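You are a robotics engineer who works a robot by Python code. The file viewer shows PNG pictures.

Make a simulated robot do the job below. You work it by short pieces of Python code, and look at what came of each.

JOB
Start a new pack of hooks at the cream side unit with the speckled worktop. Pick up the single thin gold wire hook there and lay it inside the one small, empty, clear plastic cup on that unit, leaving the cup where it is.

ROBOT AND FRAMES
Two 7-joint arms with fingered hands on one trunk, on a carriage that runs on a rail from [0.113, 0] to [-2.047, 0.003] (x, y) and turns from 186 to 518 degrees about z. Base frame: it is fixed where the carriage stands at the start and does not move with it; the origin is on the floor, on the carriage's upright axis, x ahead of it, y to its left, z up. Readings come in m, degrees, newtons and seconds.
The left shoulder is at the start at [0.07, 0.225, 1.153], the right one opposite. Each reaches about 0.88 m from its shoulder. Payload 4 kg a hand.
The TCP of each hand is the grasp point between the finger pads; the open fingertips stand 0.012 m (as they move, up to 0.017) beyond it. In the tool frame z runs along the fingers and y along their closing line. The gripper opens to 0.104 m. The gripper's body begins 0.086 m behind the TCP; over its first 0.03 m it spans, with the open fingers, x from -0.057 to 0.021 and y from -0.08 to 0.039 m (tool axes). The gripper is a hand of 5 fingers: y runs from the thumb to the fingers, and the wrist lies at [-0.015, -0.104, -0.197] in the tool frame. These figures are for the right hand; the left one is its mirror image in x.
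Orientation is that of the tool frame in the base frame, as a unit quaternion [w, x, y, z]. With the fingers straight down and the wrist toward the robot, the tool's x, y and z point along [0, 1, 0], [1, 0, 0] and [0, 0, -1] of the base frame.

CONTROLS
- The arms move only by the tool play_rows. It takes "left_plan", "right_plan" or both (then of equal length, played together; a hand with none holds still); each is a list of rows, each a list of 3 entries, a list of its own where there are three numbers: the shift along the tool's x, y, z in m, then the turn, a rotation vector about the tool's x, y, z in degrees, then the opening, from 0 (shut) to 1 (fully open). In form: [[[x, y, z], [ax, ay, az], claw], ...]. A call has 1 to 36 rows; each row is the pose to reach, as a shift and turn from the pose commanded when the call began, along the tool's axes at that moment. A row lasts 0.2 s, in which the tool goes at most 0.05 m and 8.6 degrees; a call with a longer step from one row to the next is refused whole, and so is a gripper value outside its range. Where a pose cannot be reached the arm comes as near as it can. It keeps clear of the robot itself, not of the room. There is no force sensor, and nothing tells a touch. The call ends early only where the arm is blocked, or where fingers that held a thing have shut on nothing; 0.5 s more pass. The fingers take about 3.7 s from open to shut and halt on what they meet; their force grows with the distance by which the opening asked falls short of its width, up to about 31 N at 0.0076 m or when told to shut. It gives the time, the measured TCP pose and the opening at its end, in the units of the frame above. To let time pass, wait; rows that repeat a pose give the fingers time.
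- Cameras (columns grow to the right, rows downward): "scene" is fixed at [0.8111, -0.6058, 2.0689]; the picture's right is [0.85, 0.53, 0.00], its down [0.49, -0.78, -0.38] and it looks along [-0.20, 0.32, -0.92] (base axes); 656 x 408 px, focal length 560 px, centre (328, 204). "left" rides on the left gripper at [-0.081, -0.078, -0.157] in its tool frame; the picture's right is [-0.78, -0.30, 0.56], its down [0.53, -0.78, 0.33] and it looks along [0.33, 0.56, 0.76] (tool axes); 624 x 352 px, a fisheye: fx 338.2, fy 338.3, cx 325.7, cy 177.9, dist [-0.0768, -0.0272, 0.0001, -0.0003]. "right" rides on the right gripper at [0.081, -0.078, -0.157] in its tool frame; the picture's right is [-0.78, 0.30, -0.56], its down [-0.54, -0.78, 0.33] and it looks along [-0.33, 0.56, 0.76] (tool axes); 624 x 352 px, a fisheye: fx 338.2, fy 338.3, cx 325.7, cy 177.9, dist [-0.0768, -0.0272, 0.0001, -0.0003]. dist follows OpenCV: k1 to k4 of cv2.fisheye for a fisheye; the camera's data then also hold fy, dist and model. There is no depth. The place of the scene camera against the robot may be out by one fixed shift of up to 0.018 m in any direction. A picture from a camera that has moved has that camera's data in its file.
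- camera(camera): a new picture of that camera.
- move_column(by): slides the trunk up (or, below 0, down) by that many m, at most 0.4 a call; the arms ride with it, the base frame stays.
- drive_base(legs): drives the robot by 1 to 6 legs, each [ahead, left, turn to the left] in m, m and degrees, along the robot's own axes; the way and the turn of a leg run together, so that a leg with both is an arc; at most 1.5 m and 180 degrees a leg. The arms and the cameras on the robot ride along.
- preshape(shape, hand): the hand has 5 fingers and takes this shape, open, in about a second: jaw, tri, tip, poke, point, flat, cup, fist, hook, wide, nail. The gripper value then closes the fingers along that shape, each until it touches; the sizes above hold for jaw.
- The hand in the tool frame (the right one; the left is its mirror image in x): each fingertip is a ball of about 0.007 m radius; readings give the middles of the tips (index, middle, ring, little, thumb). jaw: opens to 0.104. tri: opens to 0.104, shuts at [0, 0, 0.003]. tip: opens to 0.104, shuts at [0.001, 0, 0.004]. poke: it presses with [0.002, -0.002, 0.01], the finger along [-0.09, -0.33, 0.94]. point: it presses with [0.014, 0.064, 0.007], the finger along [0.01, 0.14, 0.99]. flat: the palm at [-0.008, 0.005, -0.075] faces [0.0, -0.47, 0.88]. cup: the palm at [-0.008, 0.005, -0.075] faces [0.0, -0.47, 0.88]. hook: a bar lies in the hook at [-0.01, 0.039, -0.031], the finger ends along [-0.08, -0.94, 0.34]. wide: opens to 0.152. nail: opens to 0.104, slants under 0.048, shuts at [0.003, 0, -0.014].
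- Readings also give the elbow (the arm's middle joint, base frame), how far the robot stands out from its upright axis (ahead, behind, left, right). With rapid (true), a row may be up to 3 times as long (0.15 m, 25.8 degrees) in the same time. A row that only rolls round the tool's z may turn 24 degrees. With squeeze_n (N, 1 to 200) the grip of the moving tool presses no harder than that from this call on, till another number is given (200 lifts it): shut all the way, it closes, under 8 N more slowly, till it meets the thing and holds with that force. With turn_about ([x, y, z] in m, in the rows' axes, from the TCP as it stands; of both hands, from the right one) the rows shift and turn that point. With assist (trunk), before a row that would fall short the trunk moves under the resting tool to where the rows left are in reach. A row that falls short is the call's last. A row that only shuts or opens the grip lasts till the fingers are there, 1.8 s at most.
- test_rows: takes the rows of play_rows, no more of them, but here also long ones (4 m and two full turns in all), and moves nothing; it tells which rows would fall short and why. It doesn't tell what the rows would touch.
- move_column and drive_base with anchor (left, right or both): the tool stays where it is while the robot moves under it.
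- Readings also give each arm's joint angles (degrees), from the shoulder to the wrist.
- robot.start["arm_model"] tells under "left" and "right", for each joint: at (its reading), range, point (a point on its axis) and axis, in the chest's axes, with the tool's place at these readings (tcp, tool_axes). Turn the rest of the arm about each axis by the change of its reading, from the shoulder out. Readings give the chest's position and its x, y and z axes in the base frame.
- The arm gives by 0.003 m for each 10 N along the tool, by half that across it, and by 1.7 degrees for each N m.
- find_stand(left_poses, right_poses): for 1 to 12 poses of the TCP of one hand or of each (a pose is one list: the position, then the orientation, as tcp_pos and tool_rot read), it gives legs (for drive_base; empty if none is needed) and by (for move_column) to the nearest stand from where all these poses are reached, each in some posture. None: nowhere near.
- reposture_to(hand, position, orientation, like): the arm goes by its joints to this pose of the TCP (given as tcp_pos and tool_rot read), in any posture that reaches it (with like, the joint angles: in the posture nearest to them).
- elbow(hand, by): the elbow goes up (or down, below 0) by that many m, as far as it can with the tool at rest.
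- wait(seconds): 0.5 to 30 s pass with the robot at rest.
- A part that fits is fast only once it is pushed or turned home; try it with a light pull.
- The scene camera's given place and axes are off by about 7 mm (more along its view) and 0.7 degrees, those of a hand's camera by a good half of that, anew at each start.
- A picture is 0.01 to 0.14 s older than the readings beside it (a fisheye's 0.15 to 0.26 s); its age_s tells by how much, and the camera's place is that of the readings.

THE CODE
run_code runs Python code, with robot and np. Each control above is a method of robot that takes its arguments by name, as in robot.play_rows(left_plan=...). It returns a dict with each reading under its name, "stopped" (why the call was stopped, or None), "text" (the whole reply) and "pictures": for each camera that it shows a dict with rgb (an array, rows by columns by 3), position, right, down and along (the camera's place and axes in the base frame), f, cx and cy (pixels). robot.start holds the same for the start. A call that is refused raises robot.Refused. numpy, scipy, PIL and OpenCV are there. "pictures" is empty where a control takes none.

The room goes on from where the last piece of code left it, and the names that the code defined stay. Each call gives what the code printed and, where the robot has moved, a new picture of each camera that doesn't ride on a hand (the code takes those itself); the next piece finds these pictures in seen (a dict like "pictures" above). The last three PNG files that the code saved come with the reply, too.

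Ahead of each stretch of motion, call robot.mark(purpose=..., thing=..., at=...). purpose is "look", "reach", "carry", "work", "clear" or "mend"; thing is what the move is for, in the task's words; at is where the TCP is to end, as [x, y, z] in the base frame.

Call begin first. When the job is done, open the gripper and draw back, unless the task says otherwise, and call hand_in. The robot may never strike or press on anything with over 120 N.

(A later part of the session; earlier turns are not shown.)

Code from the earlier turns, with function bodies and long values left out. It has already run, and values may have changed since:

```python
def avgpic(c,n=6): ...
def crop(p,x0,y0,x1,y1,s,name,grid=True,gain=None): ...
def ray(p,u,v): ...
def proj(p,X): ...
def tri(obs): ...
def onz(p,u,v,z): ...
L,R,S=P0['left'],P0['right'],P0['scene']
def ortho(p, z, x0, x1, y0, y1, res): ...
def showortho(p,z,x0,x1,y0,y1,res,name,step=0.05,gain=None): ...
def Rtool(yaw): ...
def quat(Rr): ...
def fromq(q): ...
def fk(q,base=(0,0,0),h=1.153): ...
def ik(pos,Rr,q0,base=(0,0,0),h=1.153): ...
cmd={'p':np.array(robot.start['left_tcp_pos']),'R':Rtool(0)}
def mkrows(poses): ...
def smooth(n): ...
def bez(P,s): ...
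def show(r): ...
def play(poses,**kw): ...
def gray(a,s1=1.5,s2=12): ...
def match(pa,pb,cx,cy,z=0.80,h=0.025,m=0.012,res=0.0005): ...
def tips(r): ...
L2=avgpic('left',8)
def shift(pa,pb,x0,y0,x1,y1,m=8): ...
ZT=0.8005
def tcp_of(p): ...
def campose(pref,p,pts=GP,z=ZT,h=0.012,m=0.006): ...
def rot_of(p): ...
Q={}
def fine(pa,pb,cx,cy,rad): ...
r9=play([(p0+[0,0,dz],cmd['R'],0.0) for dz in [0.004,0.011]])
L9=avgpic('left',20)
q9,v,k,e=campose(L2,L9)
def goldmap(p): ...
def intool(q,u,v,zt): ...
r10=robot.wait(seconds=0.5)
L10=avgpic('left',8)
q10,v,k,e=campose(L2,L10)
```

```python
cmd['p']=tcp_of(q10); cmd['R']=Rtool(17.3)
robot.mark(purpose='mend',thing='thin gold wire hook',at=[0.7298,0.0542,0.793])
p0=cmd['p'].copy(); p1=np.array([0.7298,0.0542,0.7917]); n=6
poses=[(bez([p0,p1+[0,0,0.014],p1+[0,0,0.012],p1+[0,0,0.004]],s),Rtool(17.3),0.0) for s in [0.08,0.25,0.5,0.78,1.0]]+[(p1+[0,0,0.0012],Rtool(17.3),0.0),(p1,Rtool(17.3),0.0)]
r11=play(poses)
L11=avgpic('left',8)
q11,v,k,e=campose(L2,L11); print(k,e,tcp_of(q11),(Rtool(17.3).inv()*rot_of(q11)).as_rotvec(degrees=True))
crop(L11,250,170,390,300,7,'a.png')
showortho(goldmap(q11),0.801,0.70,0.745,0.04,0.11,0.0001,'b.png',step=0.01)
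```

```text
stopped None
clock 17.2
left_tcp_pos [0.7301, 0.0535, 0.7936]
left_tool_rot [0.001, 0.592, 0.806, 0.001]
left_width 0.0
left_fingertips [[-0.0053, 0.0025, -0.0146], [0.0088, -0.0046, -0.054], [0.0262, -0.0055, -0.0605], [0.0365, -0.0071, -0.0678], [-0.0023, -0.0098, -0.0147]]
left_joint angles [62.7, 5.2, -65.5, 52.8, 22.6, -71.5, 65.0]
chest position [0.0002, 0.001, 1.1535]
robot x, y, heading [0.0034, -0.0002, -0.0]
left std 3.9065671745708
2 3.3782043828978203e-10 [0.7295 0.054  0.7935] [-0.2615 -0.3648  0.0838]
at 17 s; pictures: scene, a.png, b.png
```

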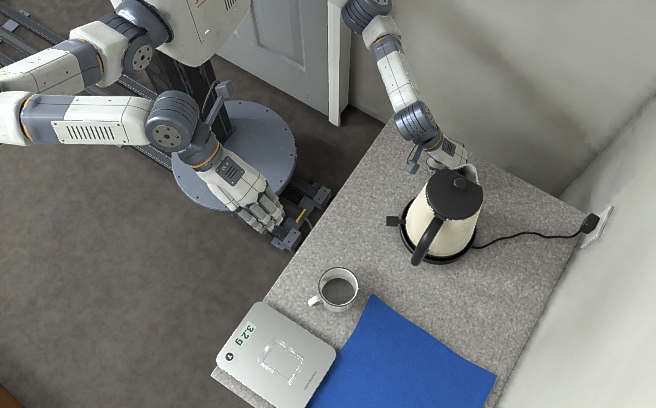

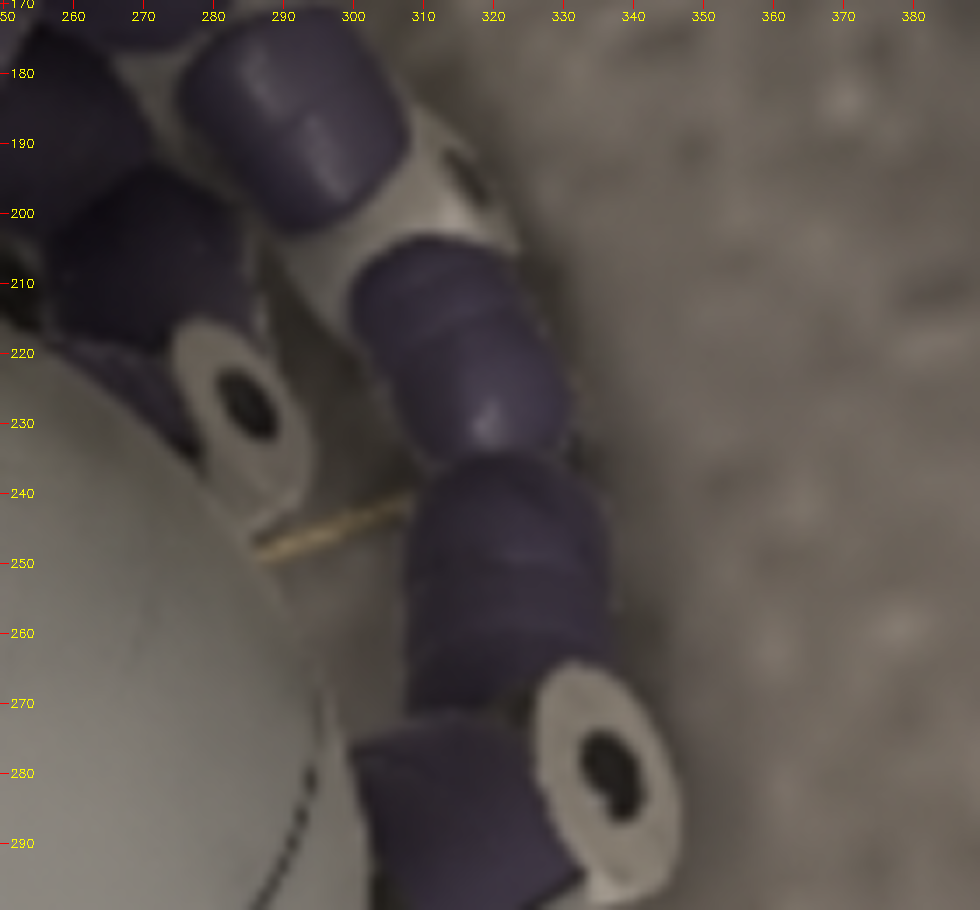

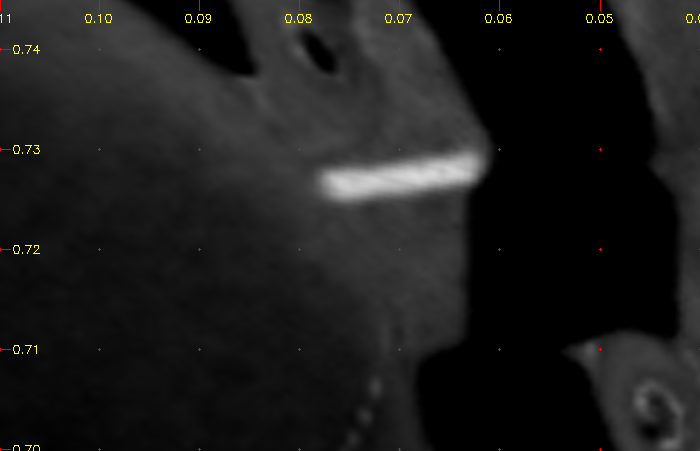

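```python
IB=np.array([-0.0066,0.0013,0])
def tcp_for(pt,yaw,z,off=IB):
    p=np.array([pt[0],pt[1],z])-Rtool(yaw).apply(off); return p
robot.mark(purpose='work',thing='thin gold wire hook',at=[float(x) for x in tcp_for([0.729,0.1053],10,0.793)])
poses=[]
for s in smooth(10):
    yw=17.3-7.3*s
    poses.append((tcp_for(bez([[0.733,0.0483],[0.729,0.078],[0.729,0.1053]],s),yw,0.7917),Rtool(yw),0.0))
r12=play(poses)
L12=avgpic('left',8)
q12,v,k,e=campose(L2,L12); print(k,e,tcp_of(q12),cmd['p'],(Rtool(10).inv()*rot_of(q12)).as_rotvec(degrees=True))
crop(L12,250,170,390,300,7,'a.png')
showortho(goldmap(q12),0.801,0.70,0.745,0.04,0.16,0.0001,'b.png',step=0.01)
```

```text
stopped None
clock 19.8
left_tcp_pos [0.7263, 0.1107, 0.7926]
left_tool_rot [0.003, 0.641, 0.768, 0.001]
left_width 0.0
left_fingertips [[-0.0053, 0.0006, -0.015], [0.0092, -0.0029, -0.0568], [0.0252, -0.0044, -0.064], [0.0373, -0.0068, -0.0697], [-0.002, -0.0093, -0.016]]
left_joint angles [60.9, 15.7, -65.0, 62.0, 27.6, -67.2, 56.6]
chest position [0.0003, 0.0007, 1.1536]
robot x, y, heading [0.0034, -0.0002, -0.0]
left std 2.877988794106973
7 0.02124203257397994 [0.7264 0.1106 0.793 ] [0.7266 0.1116 0.7917] [-0.2732 -0.2014 -0.2509]
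at 20 s; pictures: scene, a.png, b.png
```

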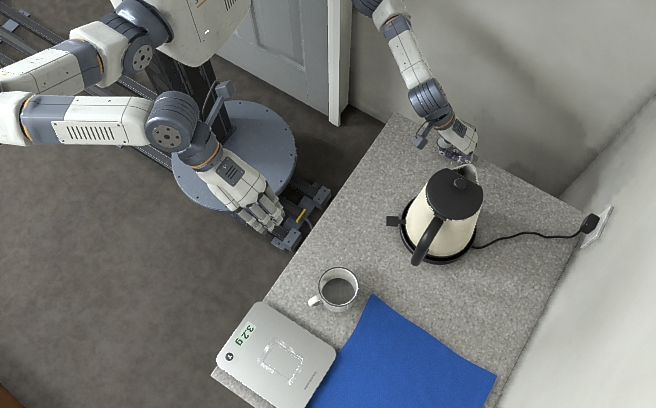

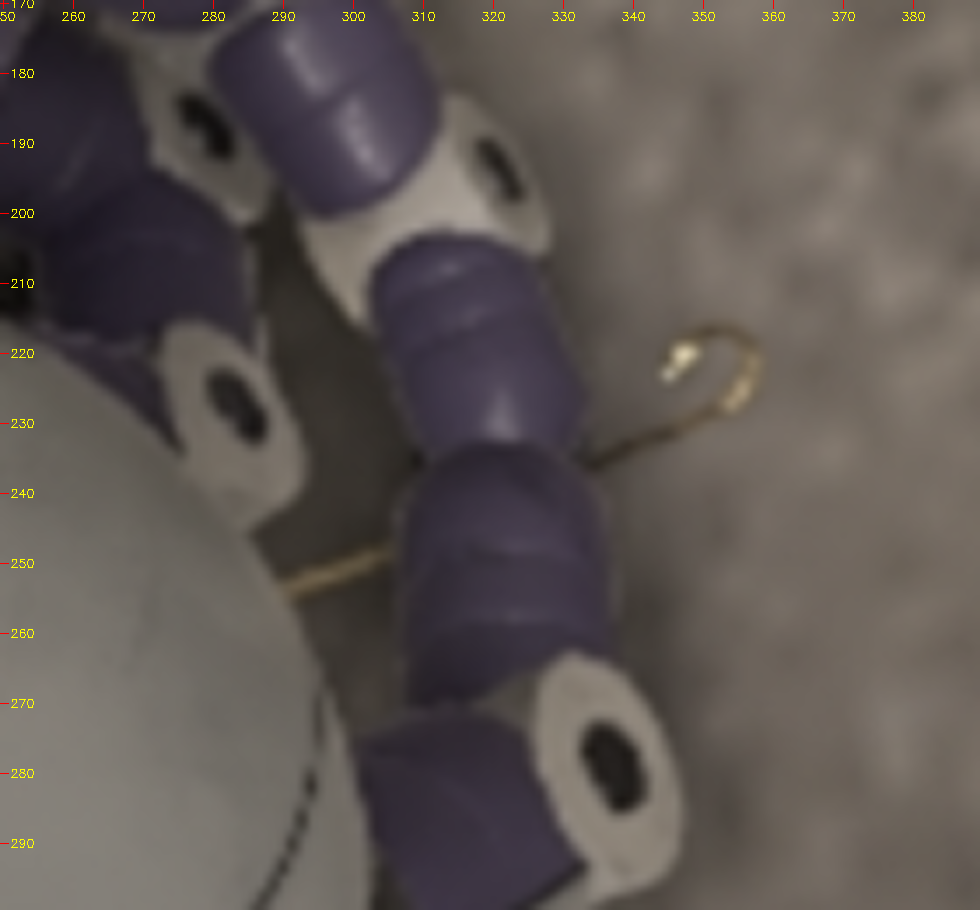

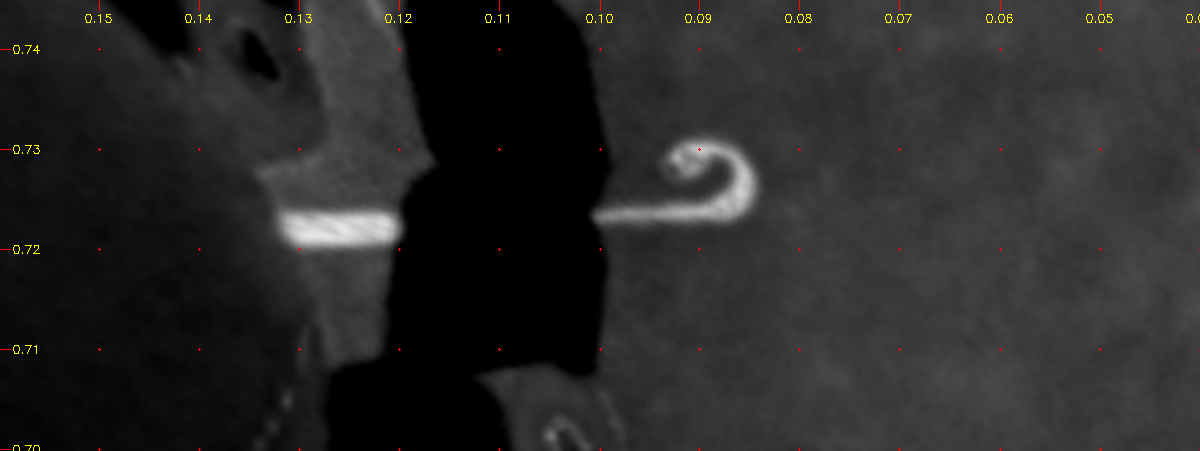

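```python
a=tcp_for([0.7272,0.0878],10,0.7915); b=tcp_for([0.7268,0.1063],10,0.7915)
robot.mark(purpose='mend',thing='thin gold wire hook',at=[float(x) for x in b])
p0=cmd['p'].copy(); Rr=Rtool(10)
path=[p0+[0,0,0.005],(p0+a)/2+[0,0.002,0.008],a+[0,0.002,0.007],a+[0,0,0.0035],a+[0,0,0.0005],a]+[bez([a,b],s) for s in smooth(6)]
r13=play([(p,Rr,0.0) for p in path])
L13=avgpic('left',8)
q13,v,k,e=campose(L2,L13); print(k,e,tcp_of(q13),cmd['p'],(Rtool(10).inv()*rot_of(q13)).as_rotvec(degrees=True))
crop(L13,250,170,390,300,7,'a.png')
showortho(goldmap(q13),0.801,0.70,0.745,0.04,0.16,0.0001,'b.png',step=0.01)
R13=avgpic('right',12); crop(R13,30,0,120,70,10,'c.png')
```

```text
stopped None
clock 22.6
left_tcp_pos [0.7242, 0.1104, 0.7926]
left_tool_rot [0.004, 0.64, 0.768, 0.002]
left_width 0.0
left_fingertips [[-0.0064, 0.0021, -0.0143], [0.009, -0.0037, -0.0541], [0.0259, -0.0059, -0.0605], [0.0365, -0.0074, -0.0664], [-0.0021, -0.0101, -0.0155]]
left_joint angles [60.4, 15.9, -64.4, 62.8, 27.2, -67.6, 56.6]
chest position [0.0003, 0.001, 1.1536]
robot x, y, heading [0.0034, -0.0002, -0.0]
left std 5.618820529503577
8 0.02084836859371819 [0.7248 0.1113 0.7935] [0.7244 0.1126 0.7915] [-0.4138 -0.2395 -0.2442]
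right std 5.432363413184689
at 23 s; pictures: scene, a.png, b.png, c.png
```

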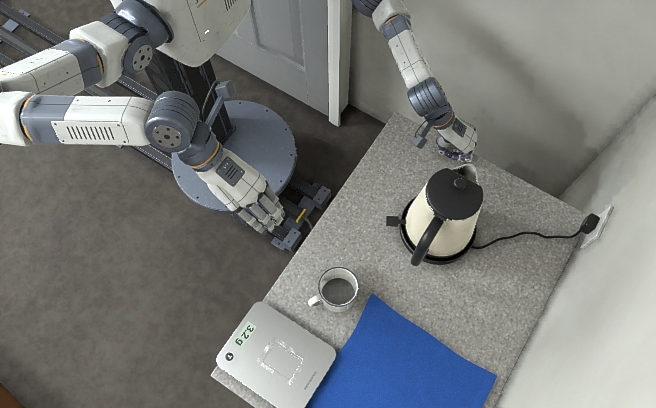

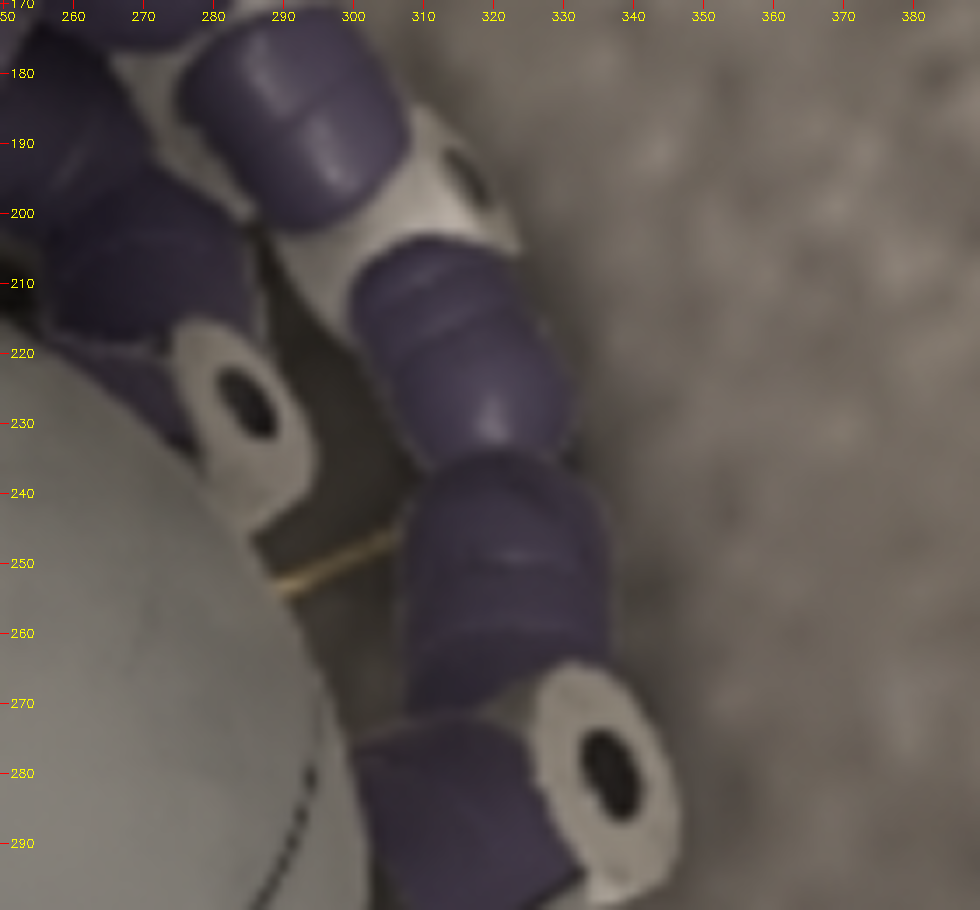

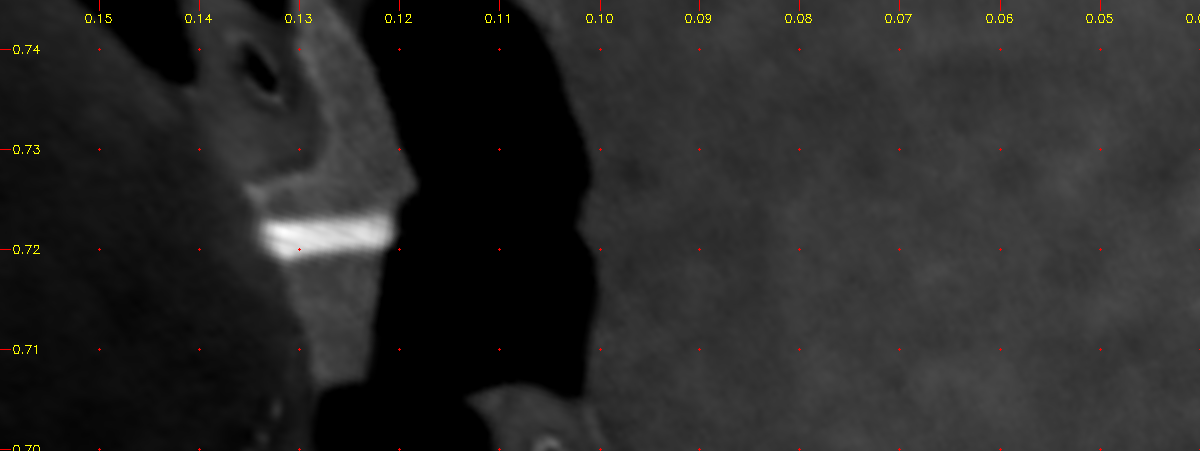

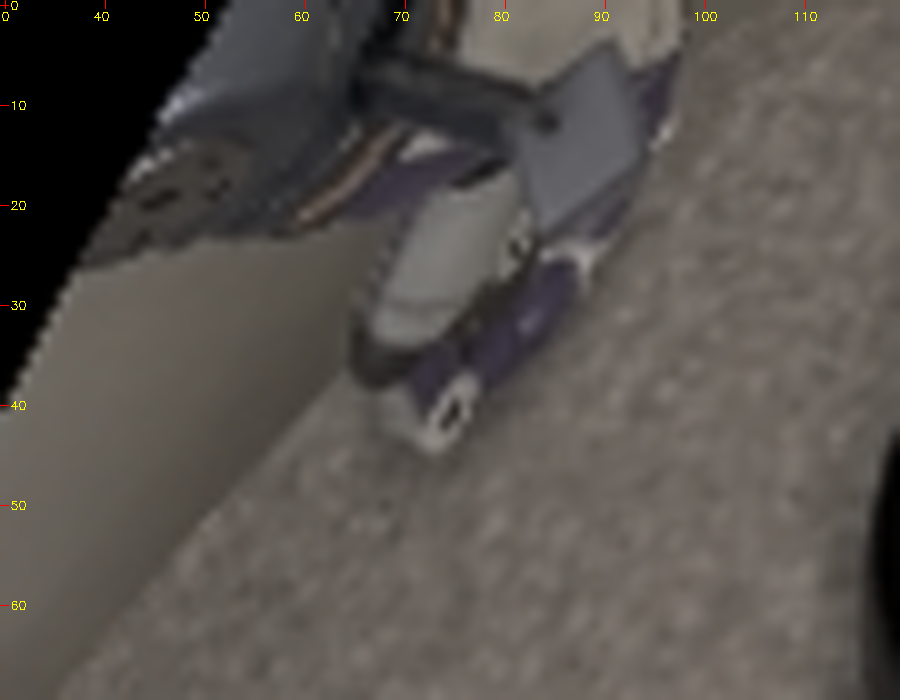

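```python
PM=np.array([-0.005,-0.002,0])
h=tcp_for([0.718,0.158],5,0.803,PM)
robot.mark(purpose='reach',thing='thin gold wire hook',at=[float(h[0]),float(h[1]),0.786])
b=np.array([0.7246,0.1113,0]); Rr=Rtool(10)
poses=[(b+[0,0,z],Rr,0.0) for z in [0.7933,0.7945,0.7957,0.7968,0.7978,0.7986,0.7993,0.8001,0.8015,0.804]]
s0=b+[0,0,0.804]
for i,s in enumerate([0.15,0.38,0.62,0.83,0.96,1.0]):
    poses.append((bez([s0,s0+[0,0.005,0.008],h+[0,0,0.008],h],s),Rtool(10-5*s),0.21*min(1,(i+1)/4)))
r14=play(poses)
L14=avgpic('left',8)
GP2=[(x,y) for x in np.arange(0.62,0.92,0.025) for y in np.arange(-0.04,0.125,0.025) if np.hypot(x-0.80,y+0.085)>0.125 and not (0.69<x<0.75 and y>0.035)]
q14,v,k,e=campose(Q['L1'],L14,GP2); print(k,e,tcp_of(q14),cmd['p'],(Rtool(5).inv()*rot_of(q14)).as_rotvec(degrees=True))
crop(L14,270,150,430,300,7,'a.png')
showortho(q14,0.801,0.69,0.745,0.08,0.19,0.0001,'b.png',step=0.01,gain=2)
```

```text
stopped None
clock 26.3
left_tcp_pos [0.7195, 0.1634, 0.8026]
left_tool_rot [0.001, 0.674, 0.739, 0.001]
left_width 0.0214
left_fingertips [[-0.002, 0.018, -0.0145], [0.008, -0.004, -0.0468], [0.0251, -0.0064, -0.055], [0.0372, -0.0091, -0.0616], [-0.0019, -0.0185, -0.0153]]
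left_joint angles [60.0, 24.3, -63.4, 68.4, 33.2, -64.7, 48.4]
chest position [0.0008, 0.0, 1.1537]
robot x, y, heading [0.0034, -0.0002, -0.0]
left std 2.53096409320386
10 0.04048592616659619 [0.7203 0.1634 0.8036] [0.7196 0.1632 0.803 ] [-0.1127 -0.0879 -0.2852]
at 28 s; pictures: scene, a.png, b.png
```

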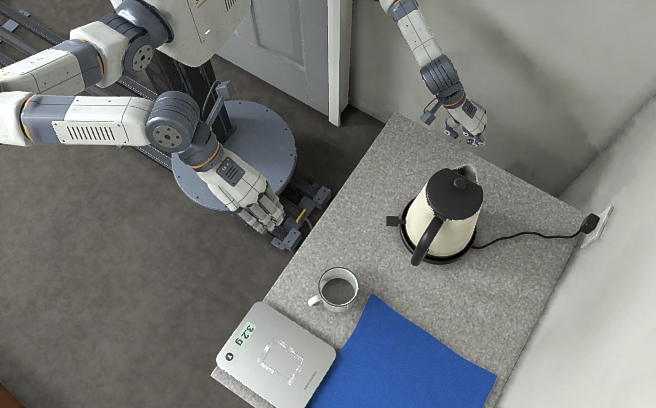

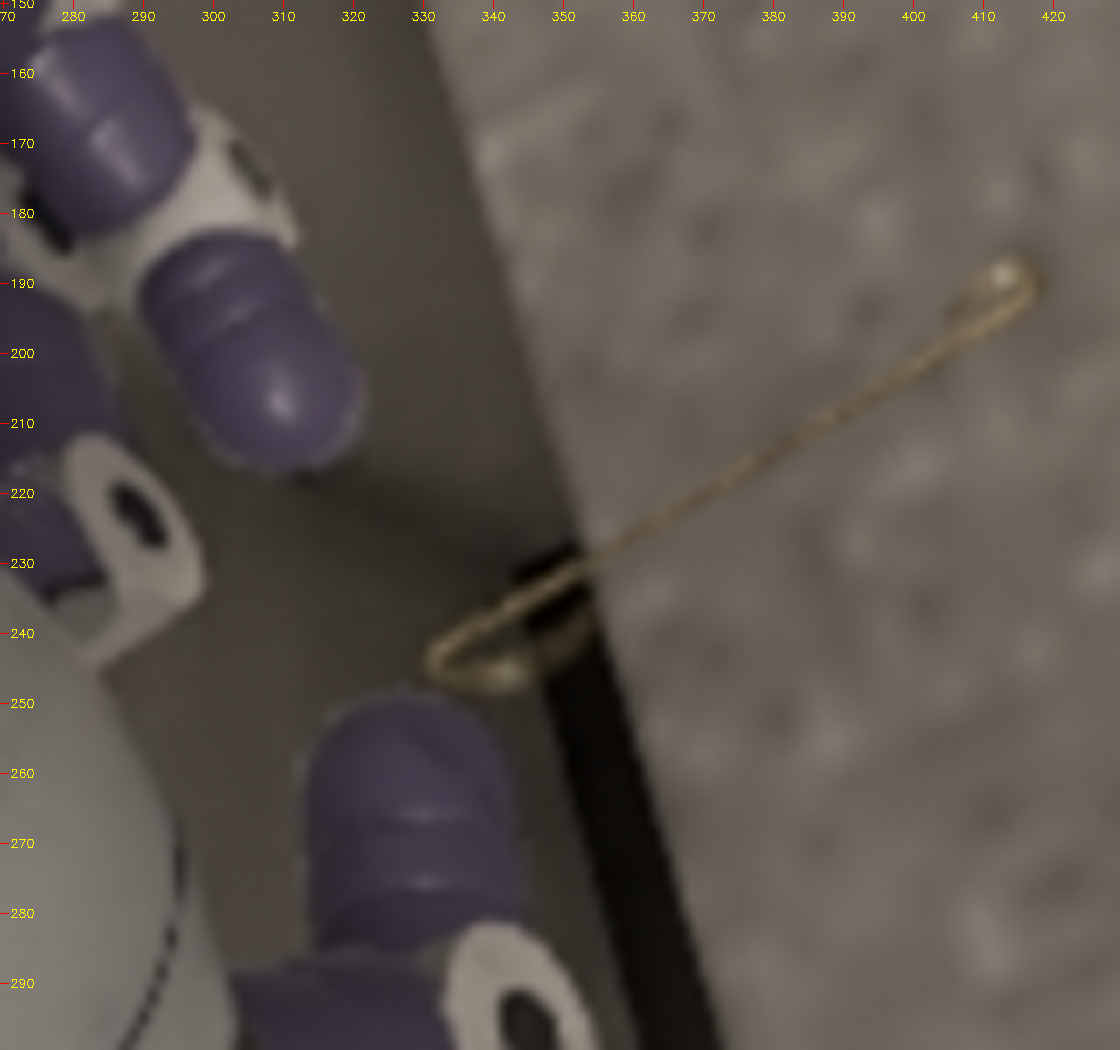

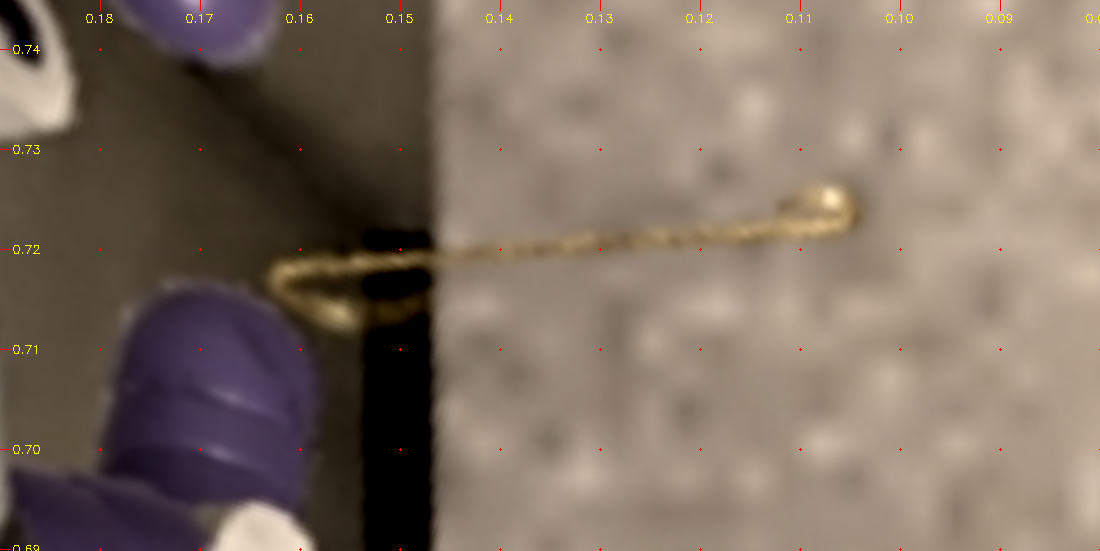

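```python
g=tcp_for([0.7183,0.1588],3,0.7850,np.array([-0.0053,-0.0025,0]))-[0.0006,0.0002,0.0005]
p0=cmd['p'].copy()
r15=play([(bez([p0,g],s),Rtool(5-2*s),0.21-0.08*s) for s in [0.2,0.55,0.85,1.0]])
L15=robot.camera(camera='left')['pictures']['left']; L15['rgb']=L15['rgb'].astype(float)
q15,v,k,e=campose(Q['L1'],L15,GP2); print(k,e,tcp_of(q15),cmd['p'],(Rtool(3).inv()*rot_of(q15)).as_rotvec(degrees=True))
crop(L15,270,150,430,300,7,'a.png')
showortho(q15,0.801,0.69,0.745,0.08,0.19,0.0001,'b.png',step=0.01,gain=2)
```

```text
stopped None
clock 32.1
left_tcp_pos [0.7212, 0.1642, 0.783]
left_tool_rot [0.001, 0.687, 0.727, 0.0]
left_width 0.0139
left_fingertips [[-0.0029, 0.0141, -0.0126], [0.0092, -0.0044, -0.0473], [0.0247, -0.0076, -0.0557], [0.0357, -0.0088, -0.0619], [-0.0018, -0.0156, -0.015]]
left_joint angles [58.7, 24.1, -63.6, 66.5, 33.5, -61.4, 46.2]
chest position [0.0008, 0.0, 1.1537]
robot x, y, heading [0.0034, -0.0002, -0.0]
8 0.027523564404752676 [0.7204 0.165  0.7847] [0.7199 0.164  0.7845] [-0.0646 -0.014  -0.3787]
at 32 s; pictures: scene, a.png, b.png
```

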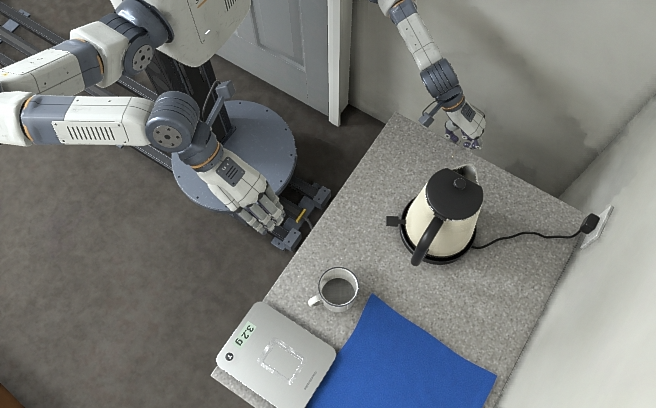

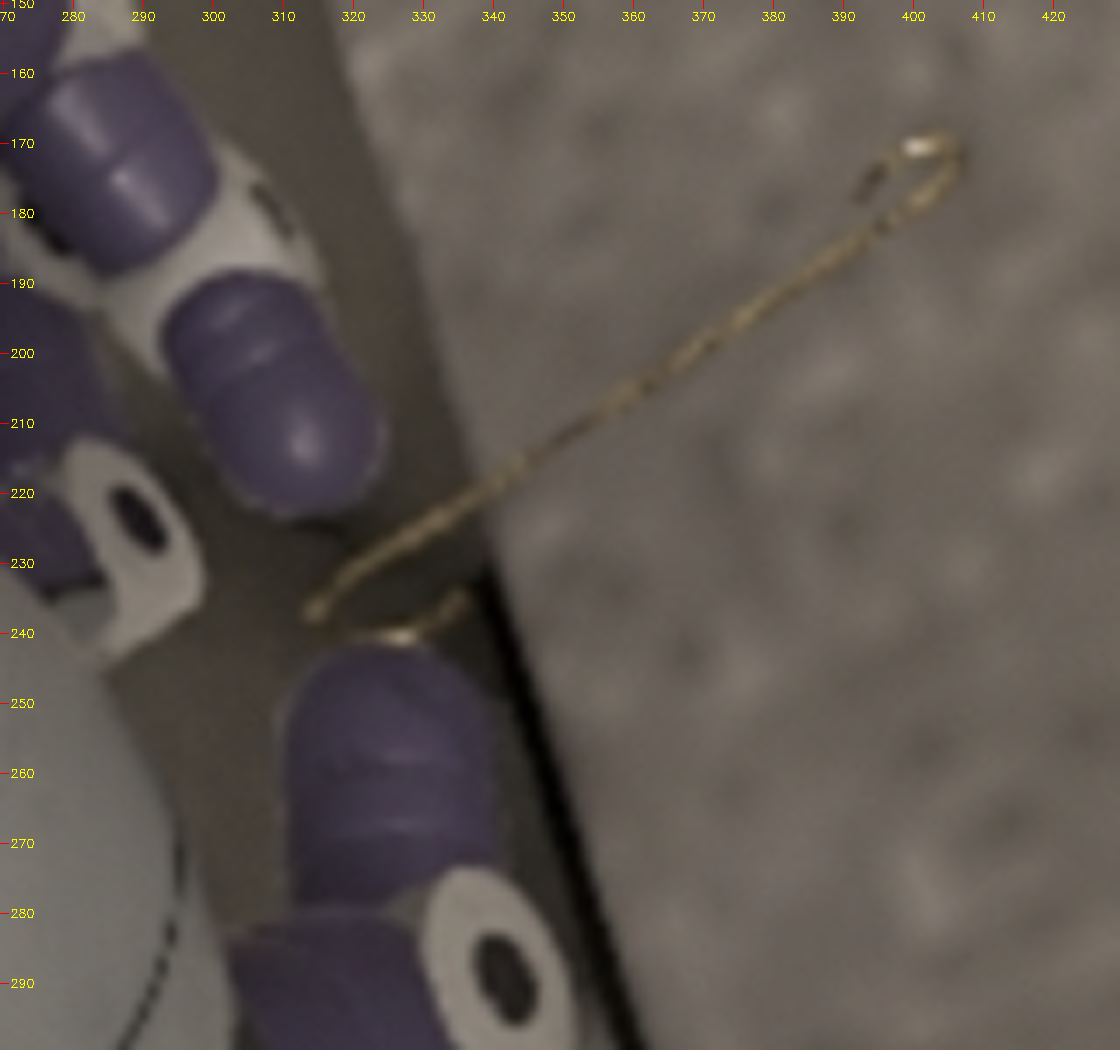

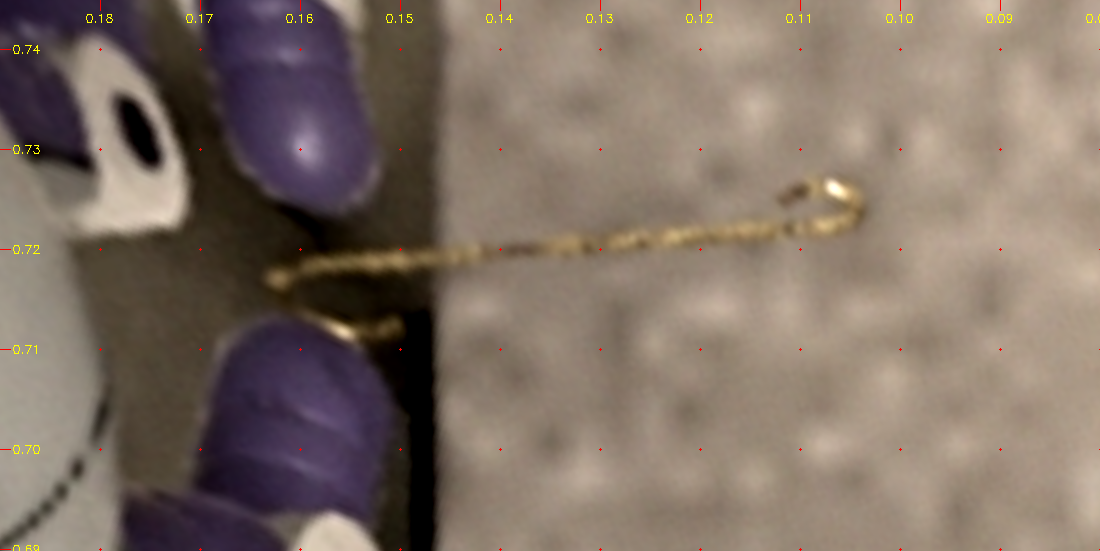

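```python
r16=play([(cmd['p'],cmd['R'],0.0)],squeeze_n=6)
L16=avgpic('left',4)
q16,v,k,e=campose(Q['L1'],L16,GP2); print(k,e,tcp_of(q16),cmd['p'])
crop(L16,270,150,430,300,7,'a.png')
showortho(q16,0.801,0.69,0.745,0.08,0.19,0.0001,'b.png',step=0.01,gain=2)
```

```text
stopped None
clock 33.6
left_tcp_pos [0.7212, 0.1642, 0.7832]
left_tool_rot [0.0, 0.686, 0.728, 0.0]
left_width 0.0002
left_fingertips [[-0.0039, 0.0042, -0.0147], [0.0092, -0.0044, -0.0473], [0.025, -0.0066, -0.0559], [0.0358, -0.0082, -0.0622], [-0.0029, -0.0088, -0.0144]]
left_joint angles [58.7, 24.1, -63.6, 66.6, 33.5, -61.4, 46.2]
chest position [0.0008, 0.0, 1.1537]
robot x, y, heading [0.0034, -0.0002, -0.0]
left std 2.745472849873197
8 0.030164683797025305 [0.7205 0.1649 0.7849] [0.7199 0.164  0.7845]
at 34 s; pictures: scene, a.png, b.png
```

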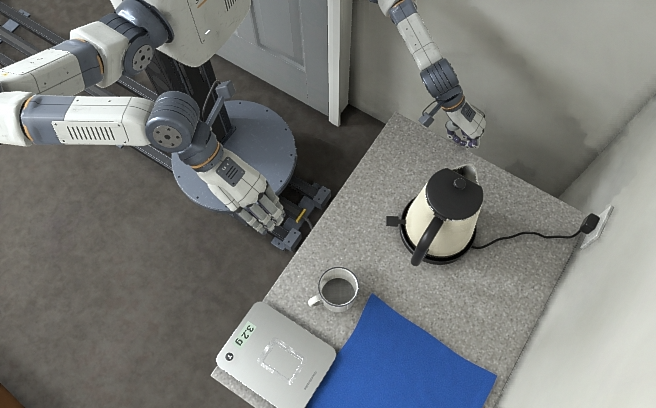

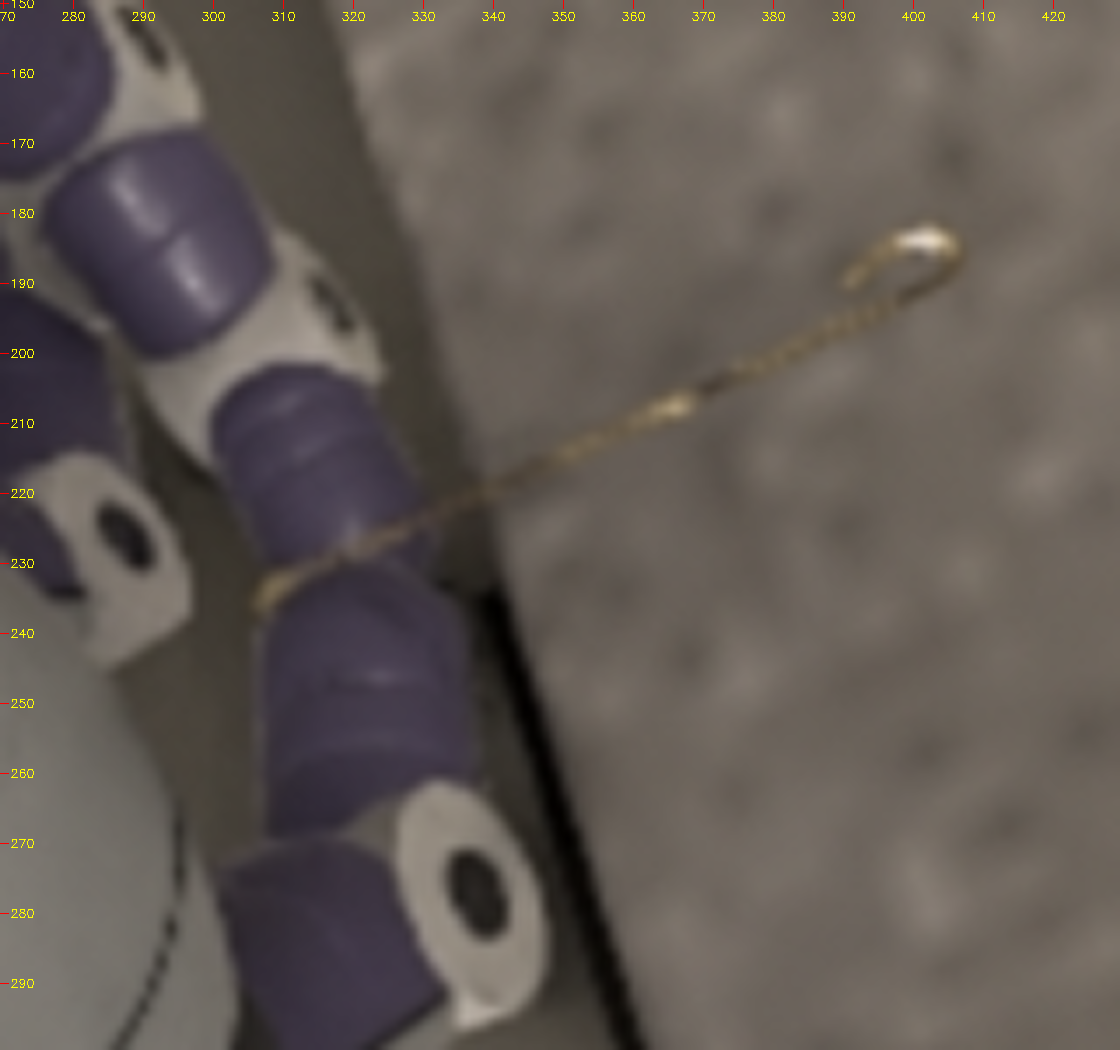

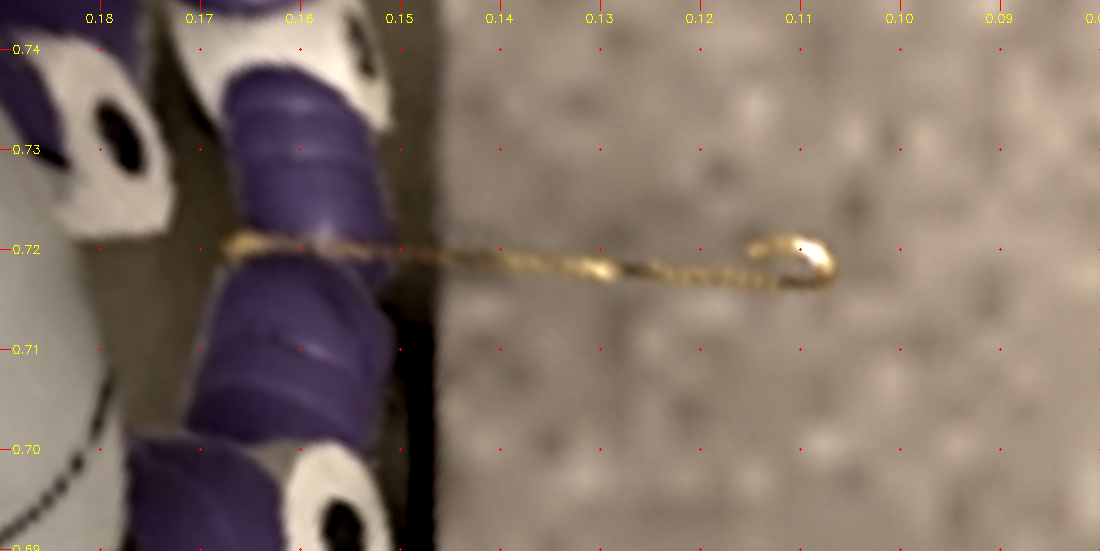

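```python
robot.mark(purpose='carry',thing='thin gold wire hook',at=[0.67,-0.541,0.835])
p0=cmd['p'].copy()
r17=play([(p0+d,cmd['R'],0.0) for d in np.array([[0,0,0.003],[0,0,0.009],[0,-0.001,0.017],[-0.002,-0.006,0.025],[-0.005,-0.014,0.032],[-0.008,-0.022,0.037],[-0.010,-0.027,0.040]])])
L17=avgpic('left',4)
q17,v,k,e=campose(Q['L1'],L17,GP2); print(k,e,tcp_of(q17),cmd['p'])
crop(L17,270,150,430,300,7,'a.png')
```

```text
stopped None
clock 35.4
left_tcp_pos [0.7105, 0.1367, 0.8225]
left_tool_rot [0.001, 0.686, 0.728, 0.001]
left_width 0.0002
left_fingertips [[-0.005, 0.0024, -0.0143], [0.0092, -0.0024, -0.0585], [0.0247, -0.0057, -0.0655], [0.0373, -0.0051, -0.0705], [-0.0026, -0.0079, -0.0155]]
left_joint angles [60.7, 23.3, -62.7, 72.3, 33.0, -68.6, 48.8]
chest position [0.0008, 0.0, 1.1537]
robot x, y, heading [0.0034, -0.0002, -0.0]
left std 3.6052451964667434
15 0.044280903786621195 [0.7108 0.1384 0.8235] [0.7099 0.137  0.8245]
at 35 s; pictures: scene, a.png
```

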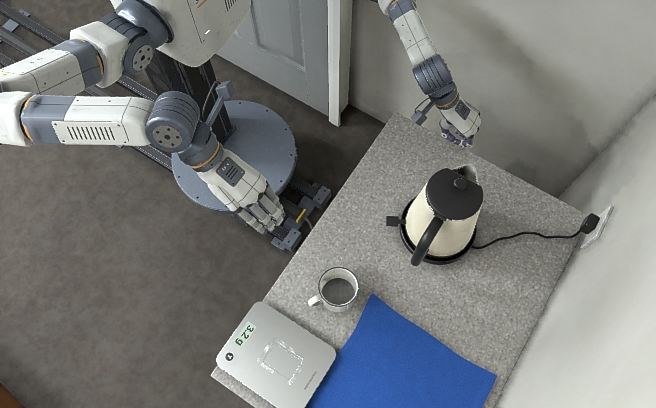

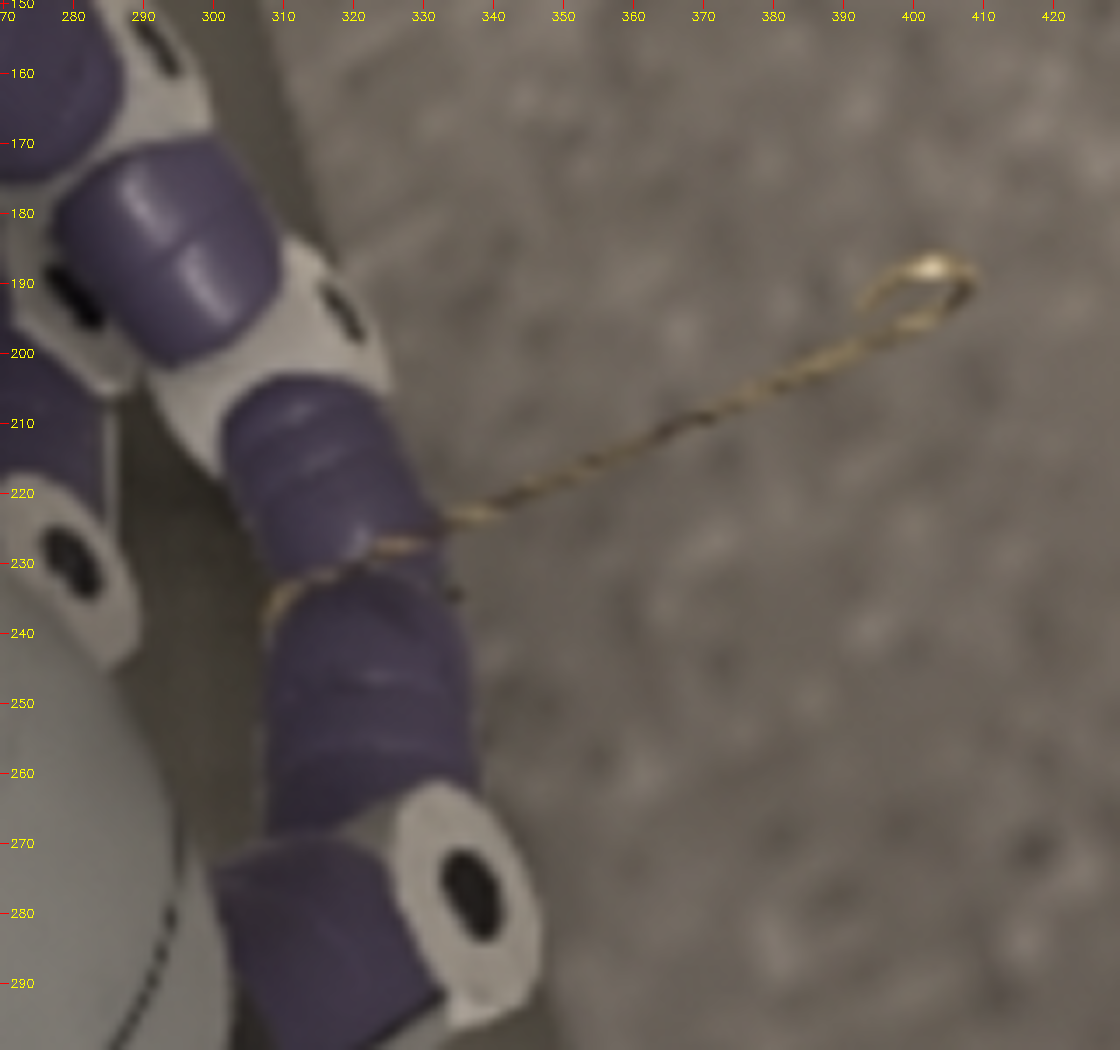

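```python
showortho(S,0.0,-1.0,0.8,-1.1,0.7,0.002,'a.png',step=0.2)
print([onz(S,10,395,z) for z in [0,0.45,0.75]])
q=r17['left_joint angles']
for bx in [0.0034,0.06,0.11]:
  for hd in [-50,-55,-60,-65,-70,-75]:
    tgt=np.array([0.67,-0.539,0.83])
    for yw,tx in [(-83,0.68)]:
        qq,e=ik(np.array([tx,-0.539,0.83]),Rtool(yw),q,(bx,0,hd)); print(bx,hd,qq.round(1),round(e,2),fk(qq,(bx,0,hd))[2][[3,5]].round(3).tolist())
for uv in [(308,236),(340,222.5),(403,195)]:
    print(intool(q17,*uv,-0.019),intool(q17,*uv,-0.014))
```

```text
[array([-0.2036, -1.0842,  0.    ]), array([ 0.0171, -0.9802,  0.45  ]), array([ 0.1642, -0.9108,  0.75  ])]
0.0034 -50 [ 76.7   3.4 -42.9   6.9  66.4 -47.5 -41.6] 41.05 [[0.441, -0.161, 1.089], [0.647, -0.399, 1.029]]
0.0034 -55 [ 76.4   8.8 -38.6   6.9  64.  -49.5 -42.5] 25.05 [[0.451, -0.178, 1.089], [0.661, -0.412, 1.028]]
0.0034 -60 [ 76.   14.4 -35.6   7.   63.  -51.4 -43.5] 9.86 [[0.46, -0.194, 1.088], [0.673, -0.425, 1.028]]
0.0034 -65 [ 69.8  25.1 -38.4  21.4  65.1 -55.2 -36. ] 0.02 [[0.484, -0.184, 1.06], [0.682, -0.434, 1.027]]
0.0034 -70 [ 62.9  36.3 -39.4  35.8  67.3 -56.7 -28.4] 0.01 [[0.507, -0.165, 1.039], [0.682, -0.434, 1.027]]
0.0034 -75 [ 56.9  45.7 -38.   44.4  69.9 -56.8 -24.3] 0.01 [[0.521, -0.156, 1.032], [0.682, -0.434, 1.027]]
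0.06 -50 [ 76.4  -0.2 -39.1   7.   59.9 -49.3 -37.6] 11.09 [[0.481, -0.174, 1.088], [0.673, -0.424, 1.028]]
0.06 -55 [ 71.   10.8 -43.9  22.6  61.4 -53.6 -28.9] 0.02 [[0.511, -0.164, 1.057], [0.682, -0.434, 1.027]]
0.06 -60 [ 65.7  22.7 -46.7  38.3  62.5 -55.8 -20.1] 0.01 [[0.54, -0.146, 1.034], [0.682, -0.434, 1.027]]
0.06 -65 [ 61.7  32.6 -46.9  48.1  63.8 -56.4 -14.9] 0.0 [[0.561, -0.137, 1.025], [0.682, -0.434, 1.027]]
0.06 -70 [ 57.5  41.7 -46.   55.6  65.5 -56.1 -11.1] 0.0 [[0.577, -0.131, 1.023], [0.682, -0.434, 1.027]]
0.06 -75 [ 52.9  50.6 -44.7  61.6  68.  -54.9  -8.1] 0.0 [[0.59, -0.127, 1.028], [0.682, -0.434, 1.027]]
0.11 -50 [ 68.8   6.1 -50.3  31.9  58.8 -54.1 -18.2] 0.01 [[0.55, -0.142, 1.042], [0.682, -0.434, 1.027]]
0.11 -55 [ 65.4  16.9 -52.4  44.5  59.2 -55.7 -11. ] 0.01 [[0.578, -0.13, 1.027], [0.682, -0.434, 1.027]]
0.11 -60 [ 62.5  26.5 -52.7  53.7  59.8 -56.4  -5.9] 0.0 [[0.6, -0.124, 1.02], [0.682, -0.434, 1.027]]
0.11 -65 [ 59.5  35.5 -52.2  61.1  60.7 -56.4  -1.9] 0.0 [[0.617, -0.12, 1.018], [0.682, -0.434, 1.027]]
0.11 -70 [ 56.1  44.2 -51.2  67.3  62.2 -55.6   1.5] 0.0 [[0.632, -0.117, 1.022], [0.682, -0.434, 1.027]]
0.11 -75 [ 52.4  53.  -50.4  72.5  64.4 -53.9   4.6] 0.0 [[0.645, -0.115, 1.031], [0.682, -0.434, 1.027]]
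[-0.0004 -0.0024 -0.019 ] [ 0.0026  0.0003 -0.014 ]
[-0.0203 -0.0054 -0.019 ] [-0.018  -0.0028 -0.014 ]
[-0.0548 -0.0108 -0.019 ] [-0.0538 -0.0084 -0.0139]
at 35 s; pictures: a.png
```

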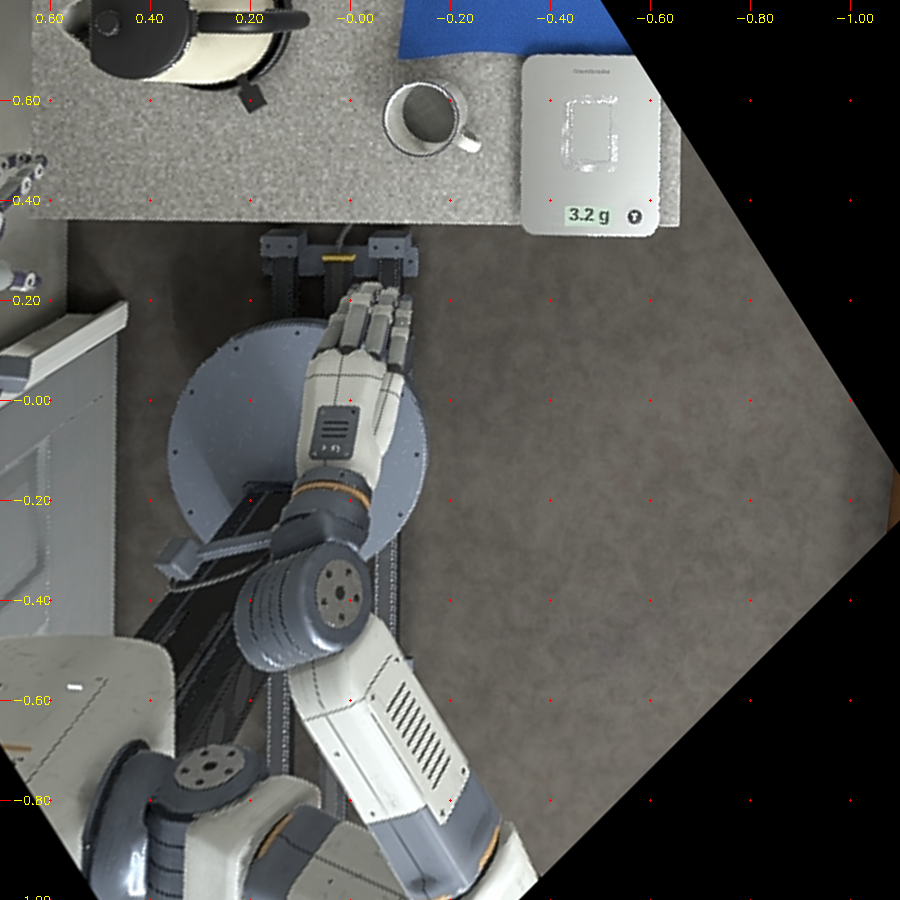

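```python
p0=cmd['p'].copy()
for top,yw in [([0.73,0.135,1.09],-26),([0.72,0.13,1.09],-15)]:
    poses=[(bez([p0,top],s),Rtool(3+(yw-3)*s),0.0) for s in smooth(13)]
    print(robot.test_rows(left_plan=mkrows(poses))['text'][:200])
    q=r17['left_joint angles']
    for p,Rr,g in poses: q,e=ik(p,Rr,q)
    print(q.round(1),e,fk(q)[2][[3,5]].round(3).tolist())
```

```text
every row is in reach
left fingertips at the last pose, as now bent (base frame): [[0.73, 0.129, 1.103], [0.731, 0.144, 1.148], [0.737, 0.159, 1.154], [0.741, 0.17, 1.16], [0.722, 0.135, 1.104]]
[ 85.8  21.1 -52.8  61.   63.1 -81.7   6. ] 6.895895164307483e-05 [[0.393, 0.333, 1.142], [0.643, 0.194, 1.287]]
every row is in reach
left fingertips at the last pose, as now bent (base frame): [[0.721, 0.124, 1.103], [0.72, 0.139, 1.148], [0.722, 0.155, 1.154], [0.724, 0.167, 1.16], [0.712, 0.129, 1.104]]
[ 85.   21.6 -53.8  67.3  56.2 -84.9  21. ] 4.4486456994267326e-05 [[0.392, 0.335, 1.137], [0.623, 0.171, 1.287]]
at 35 s; pictures: scene
```

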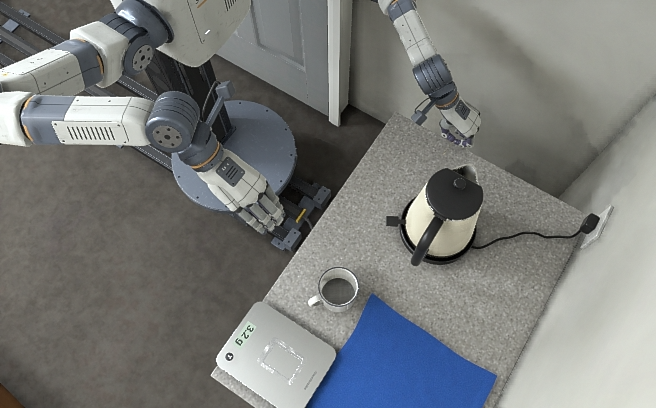

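```python
top=[0.73,0.128,1.09]; yw=-26
r18=play([(bez([p0,top],s),Rtool(3+(yw-3)*s),0.0) for s in smooth(13)])
L18=avgpic('left',4)
crop(L18,270,150,430,300,7,'a.png')
print(r18['left_elbow'],r18['stands out'])
```

```text
stopped None
clock 38.4
left_tcp_pos [0.7309, 0.1274, 1.0897]
left_tool_rot [0.0, 0.848, 0.53, 0.0]
left_width 0.0002
left_fingertips [[-0.005, 0.0024, -0.0143], [0.0092, -0.0024, -0.0585], [0.0247, -0.0057, -0.0655], [0.0373, -0.0051, -0.0705], [-0.0026, -0.0079, -0.0155]]
left_joint angles [86.2, 20.6, -53.7, 60.5, 63.5, -81.1, 6.4]
chest position [0.0008, -0.0001, 1.1537]
robot x, y, heading [0.0034, -0.0002, -0.0]
left std 4.145693586629441
[0.3951, 0.3315, 1.1436] [0.782, 2.267, 0.41, 0.599]
at 38 s; pictures: scene, a.png
```

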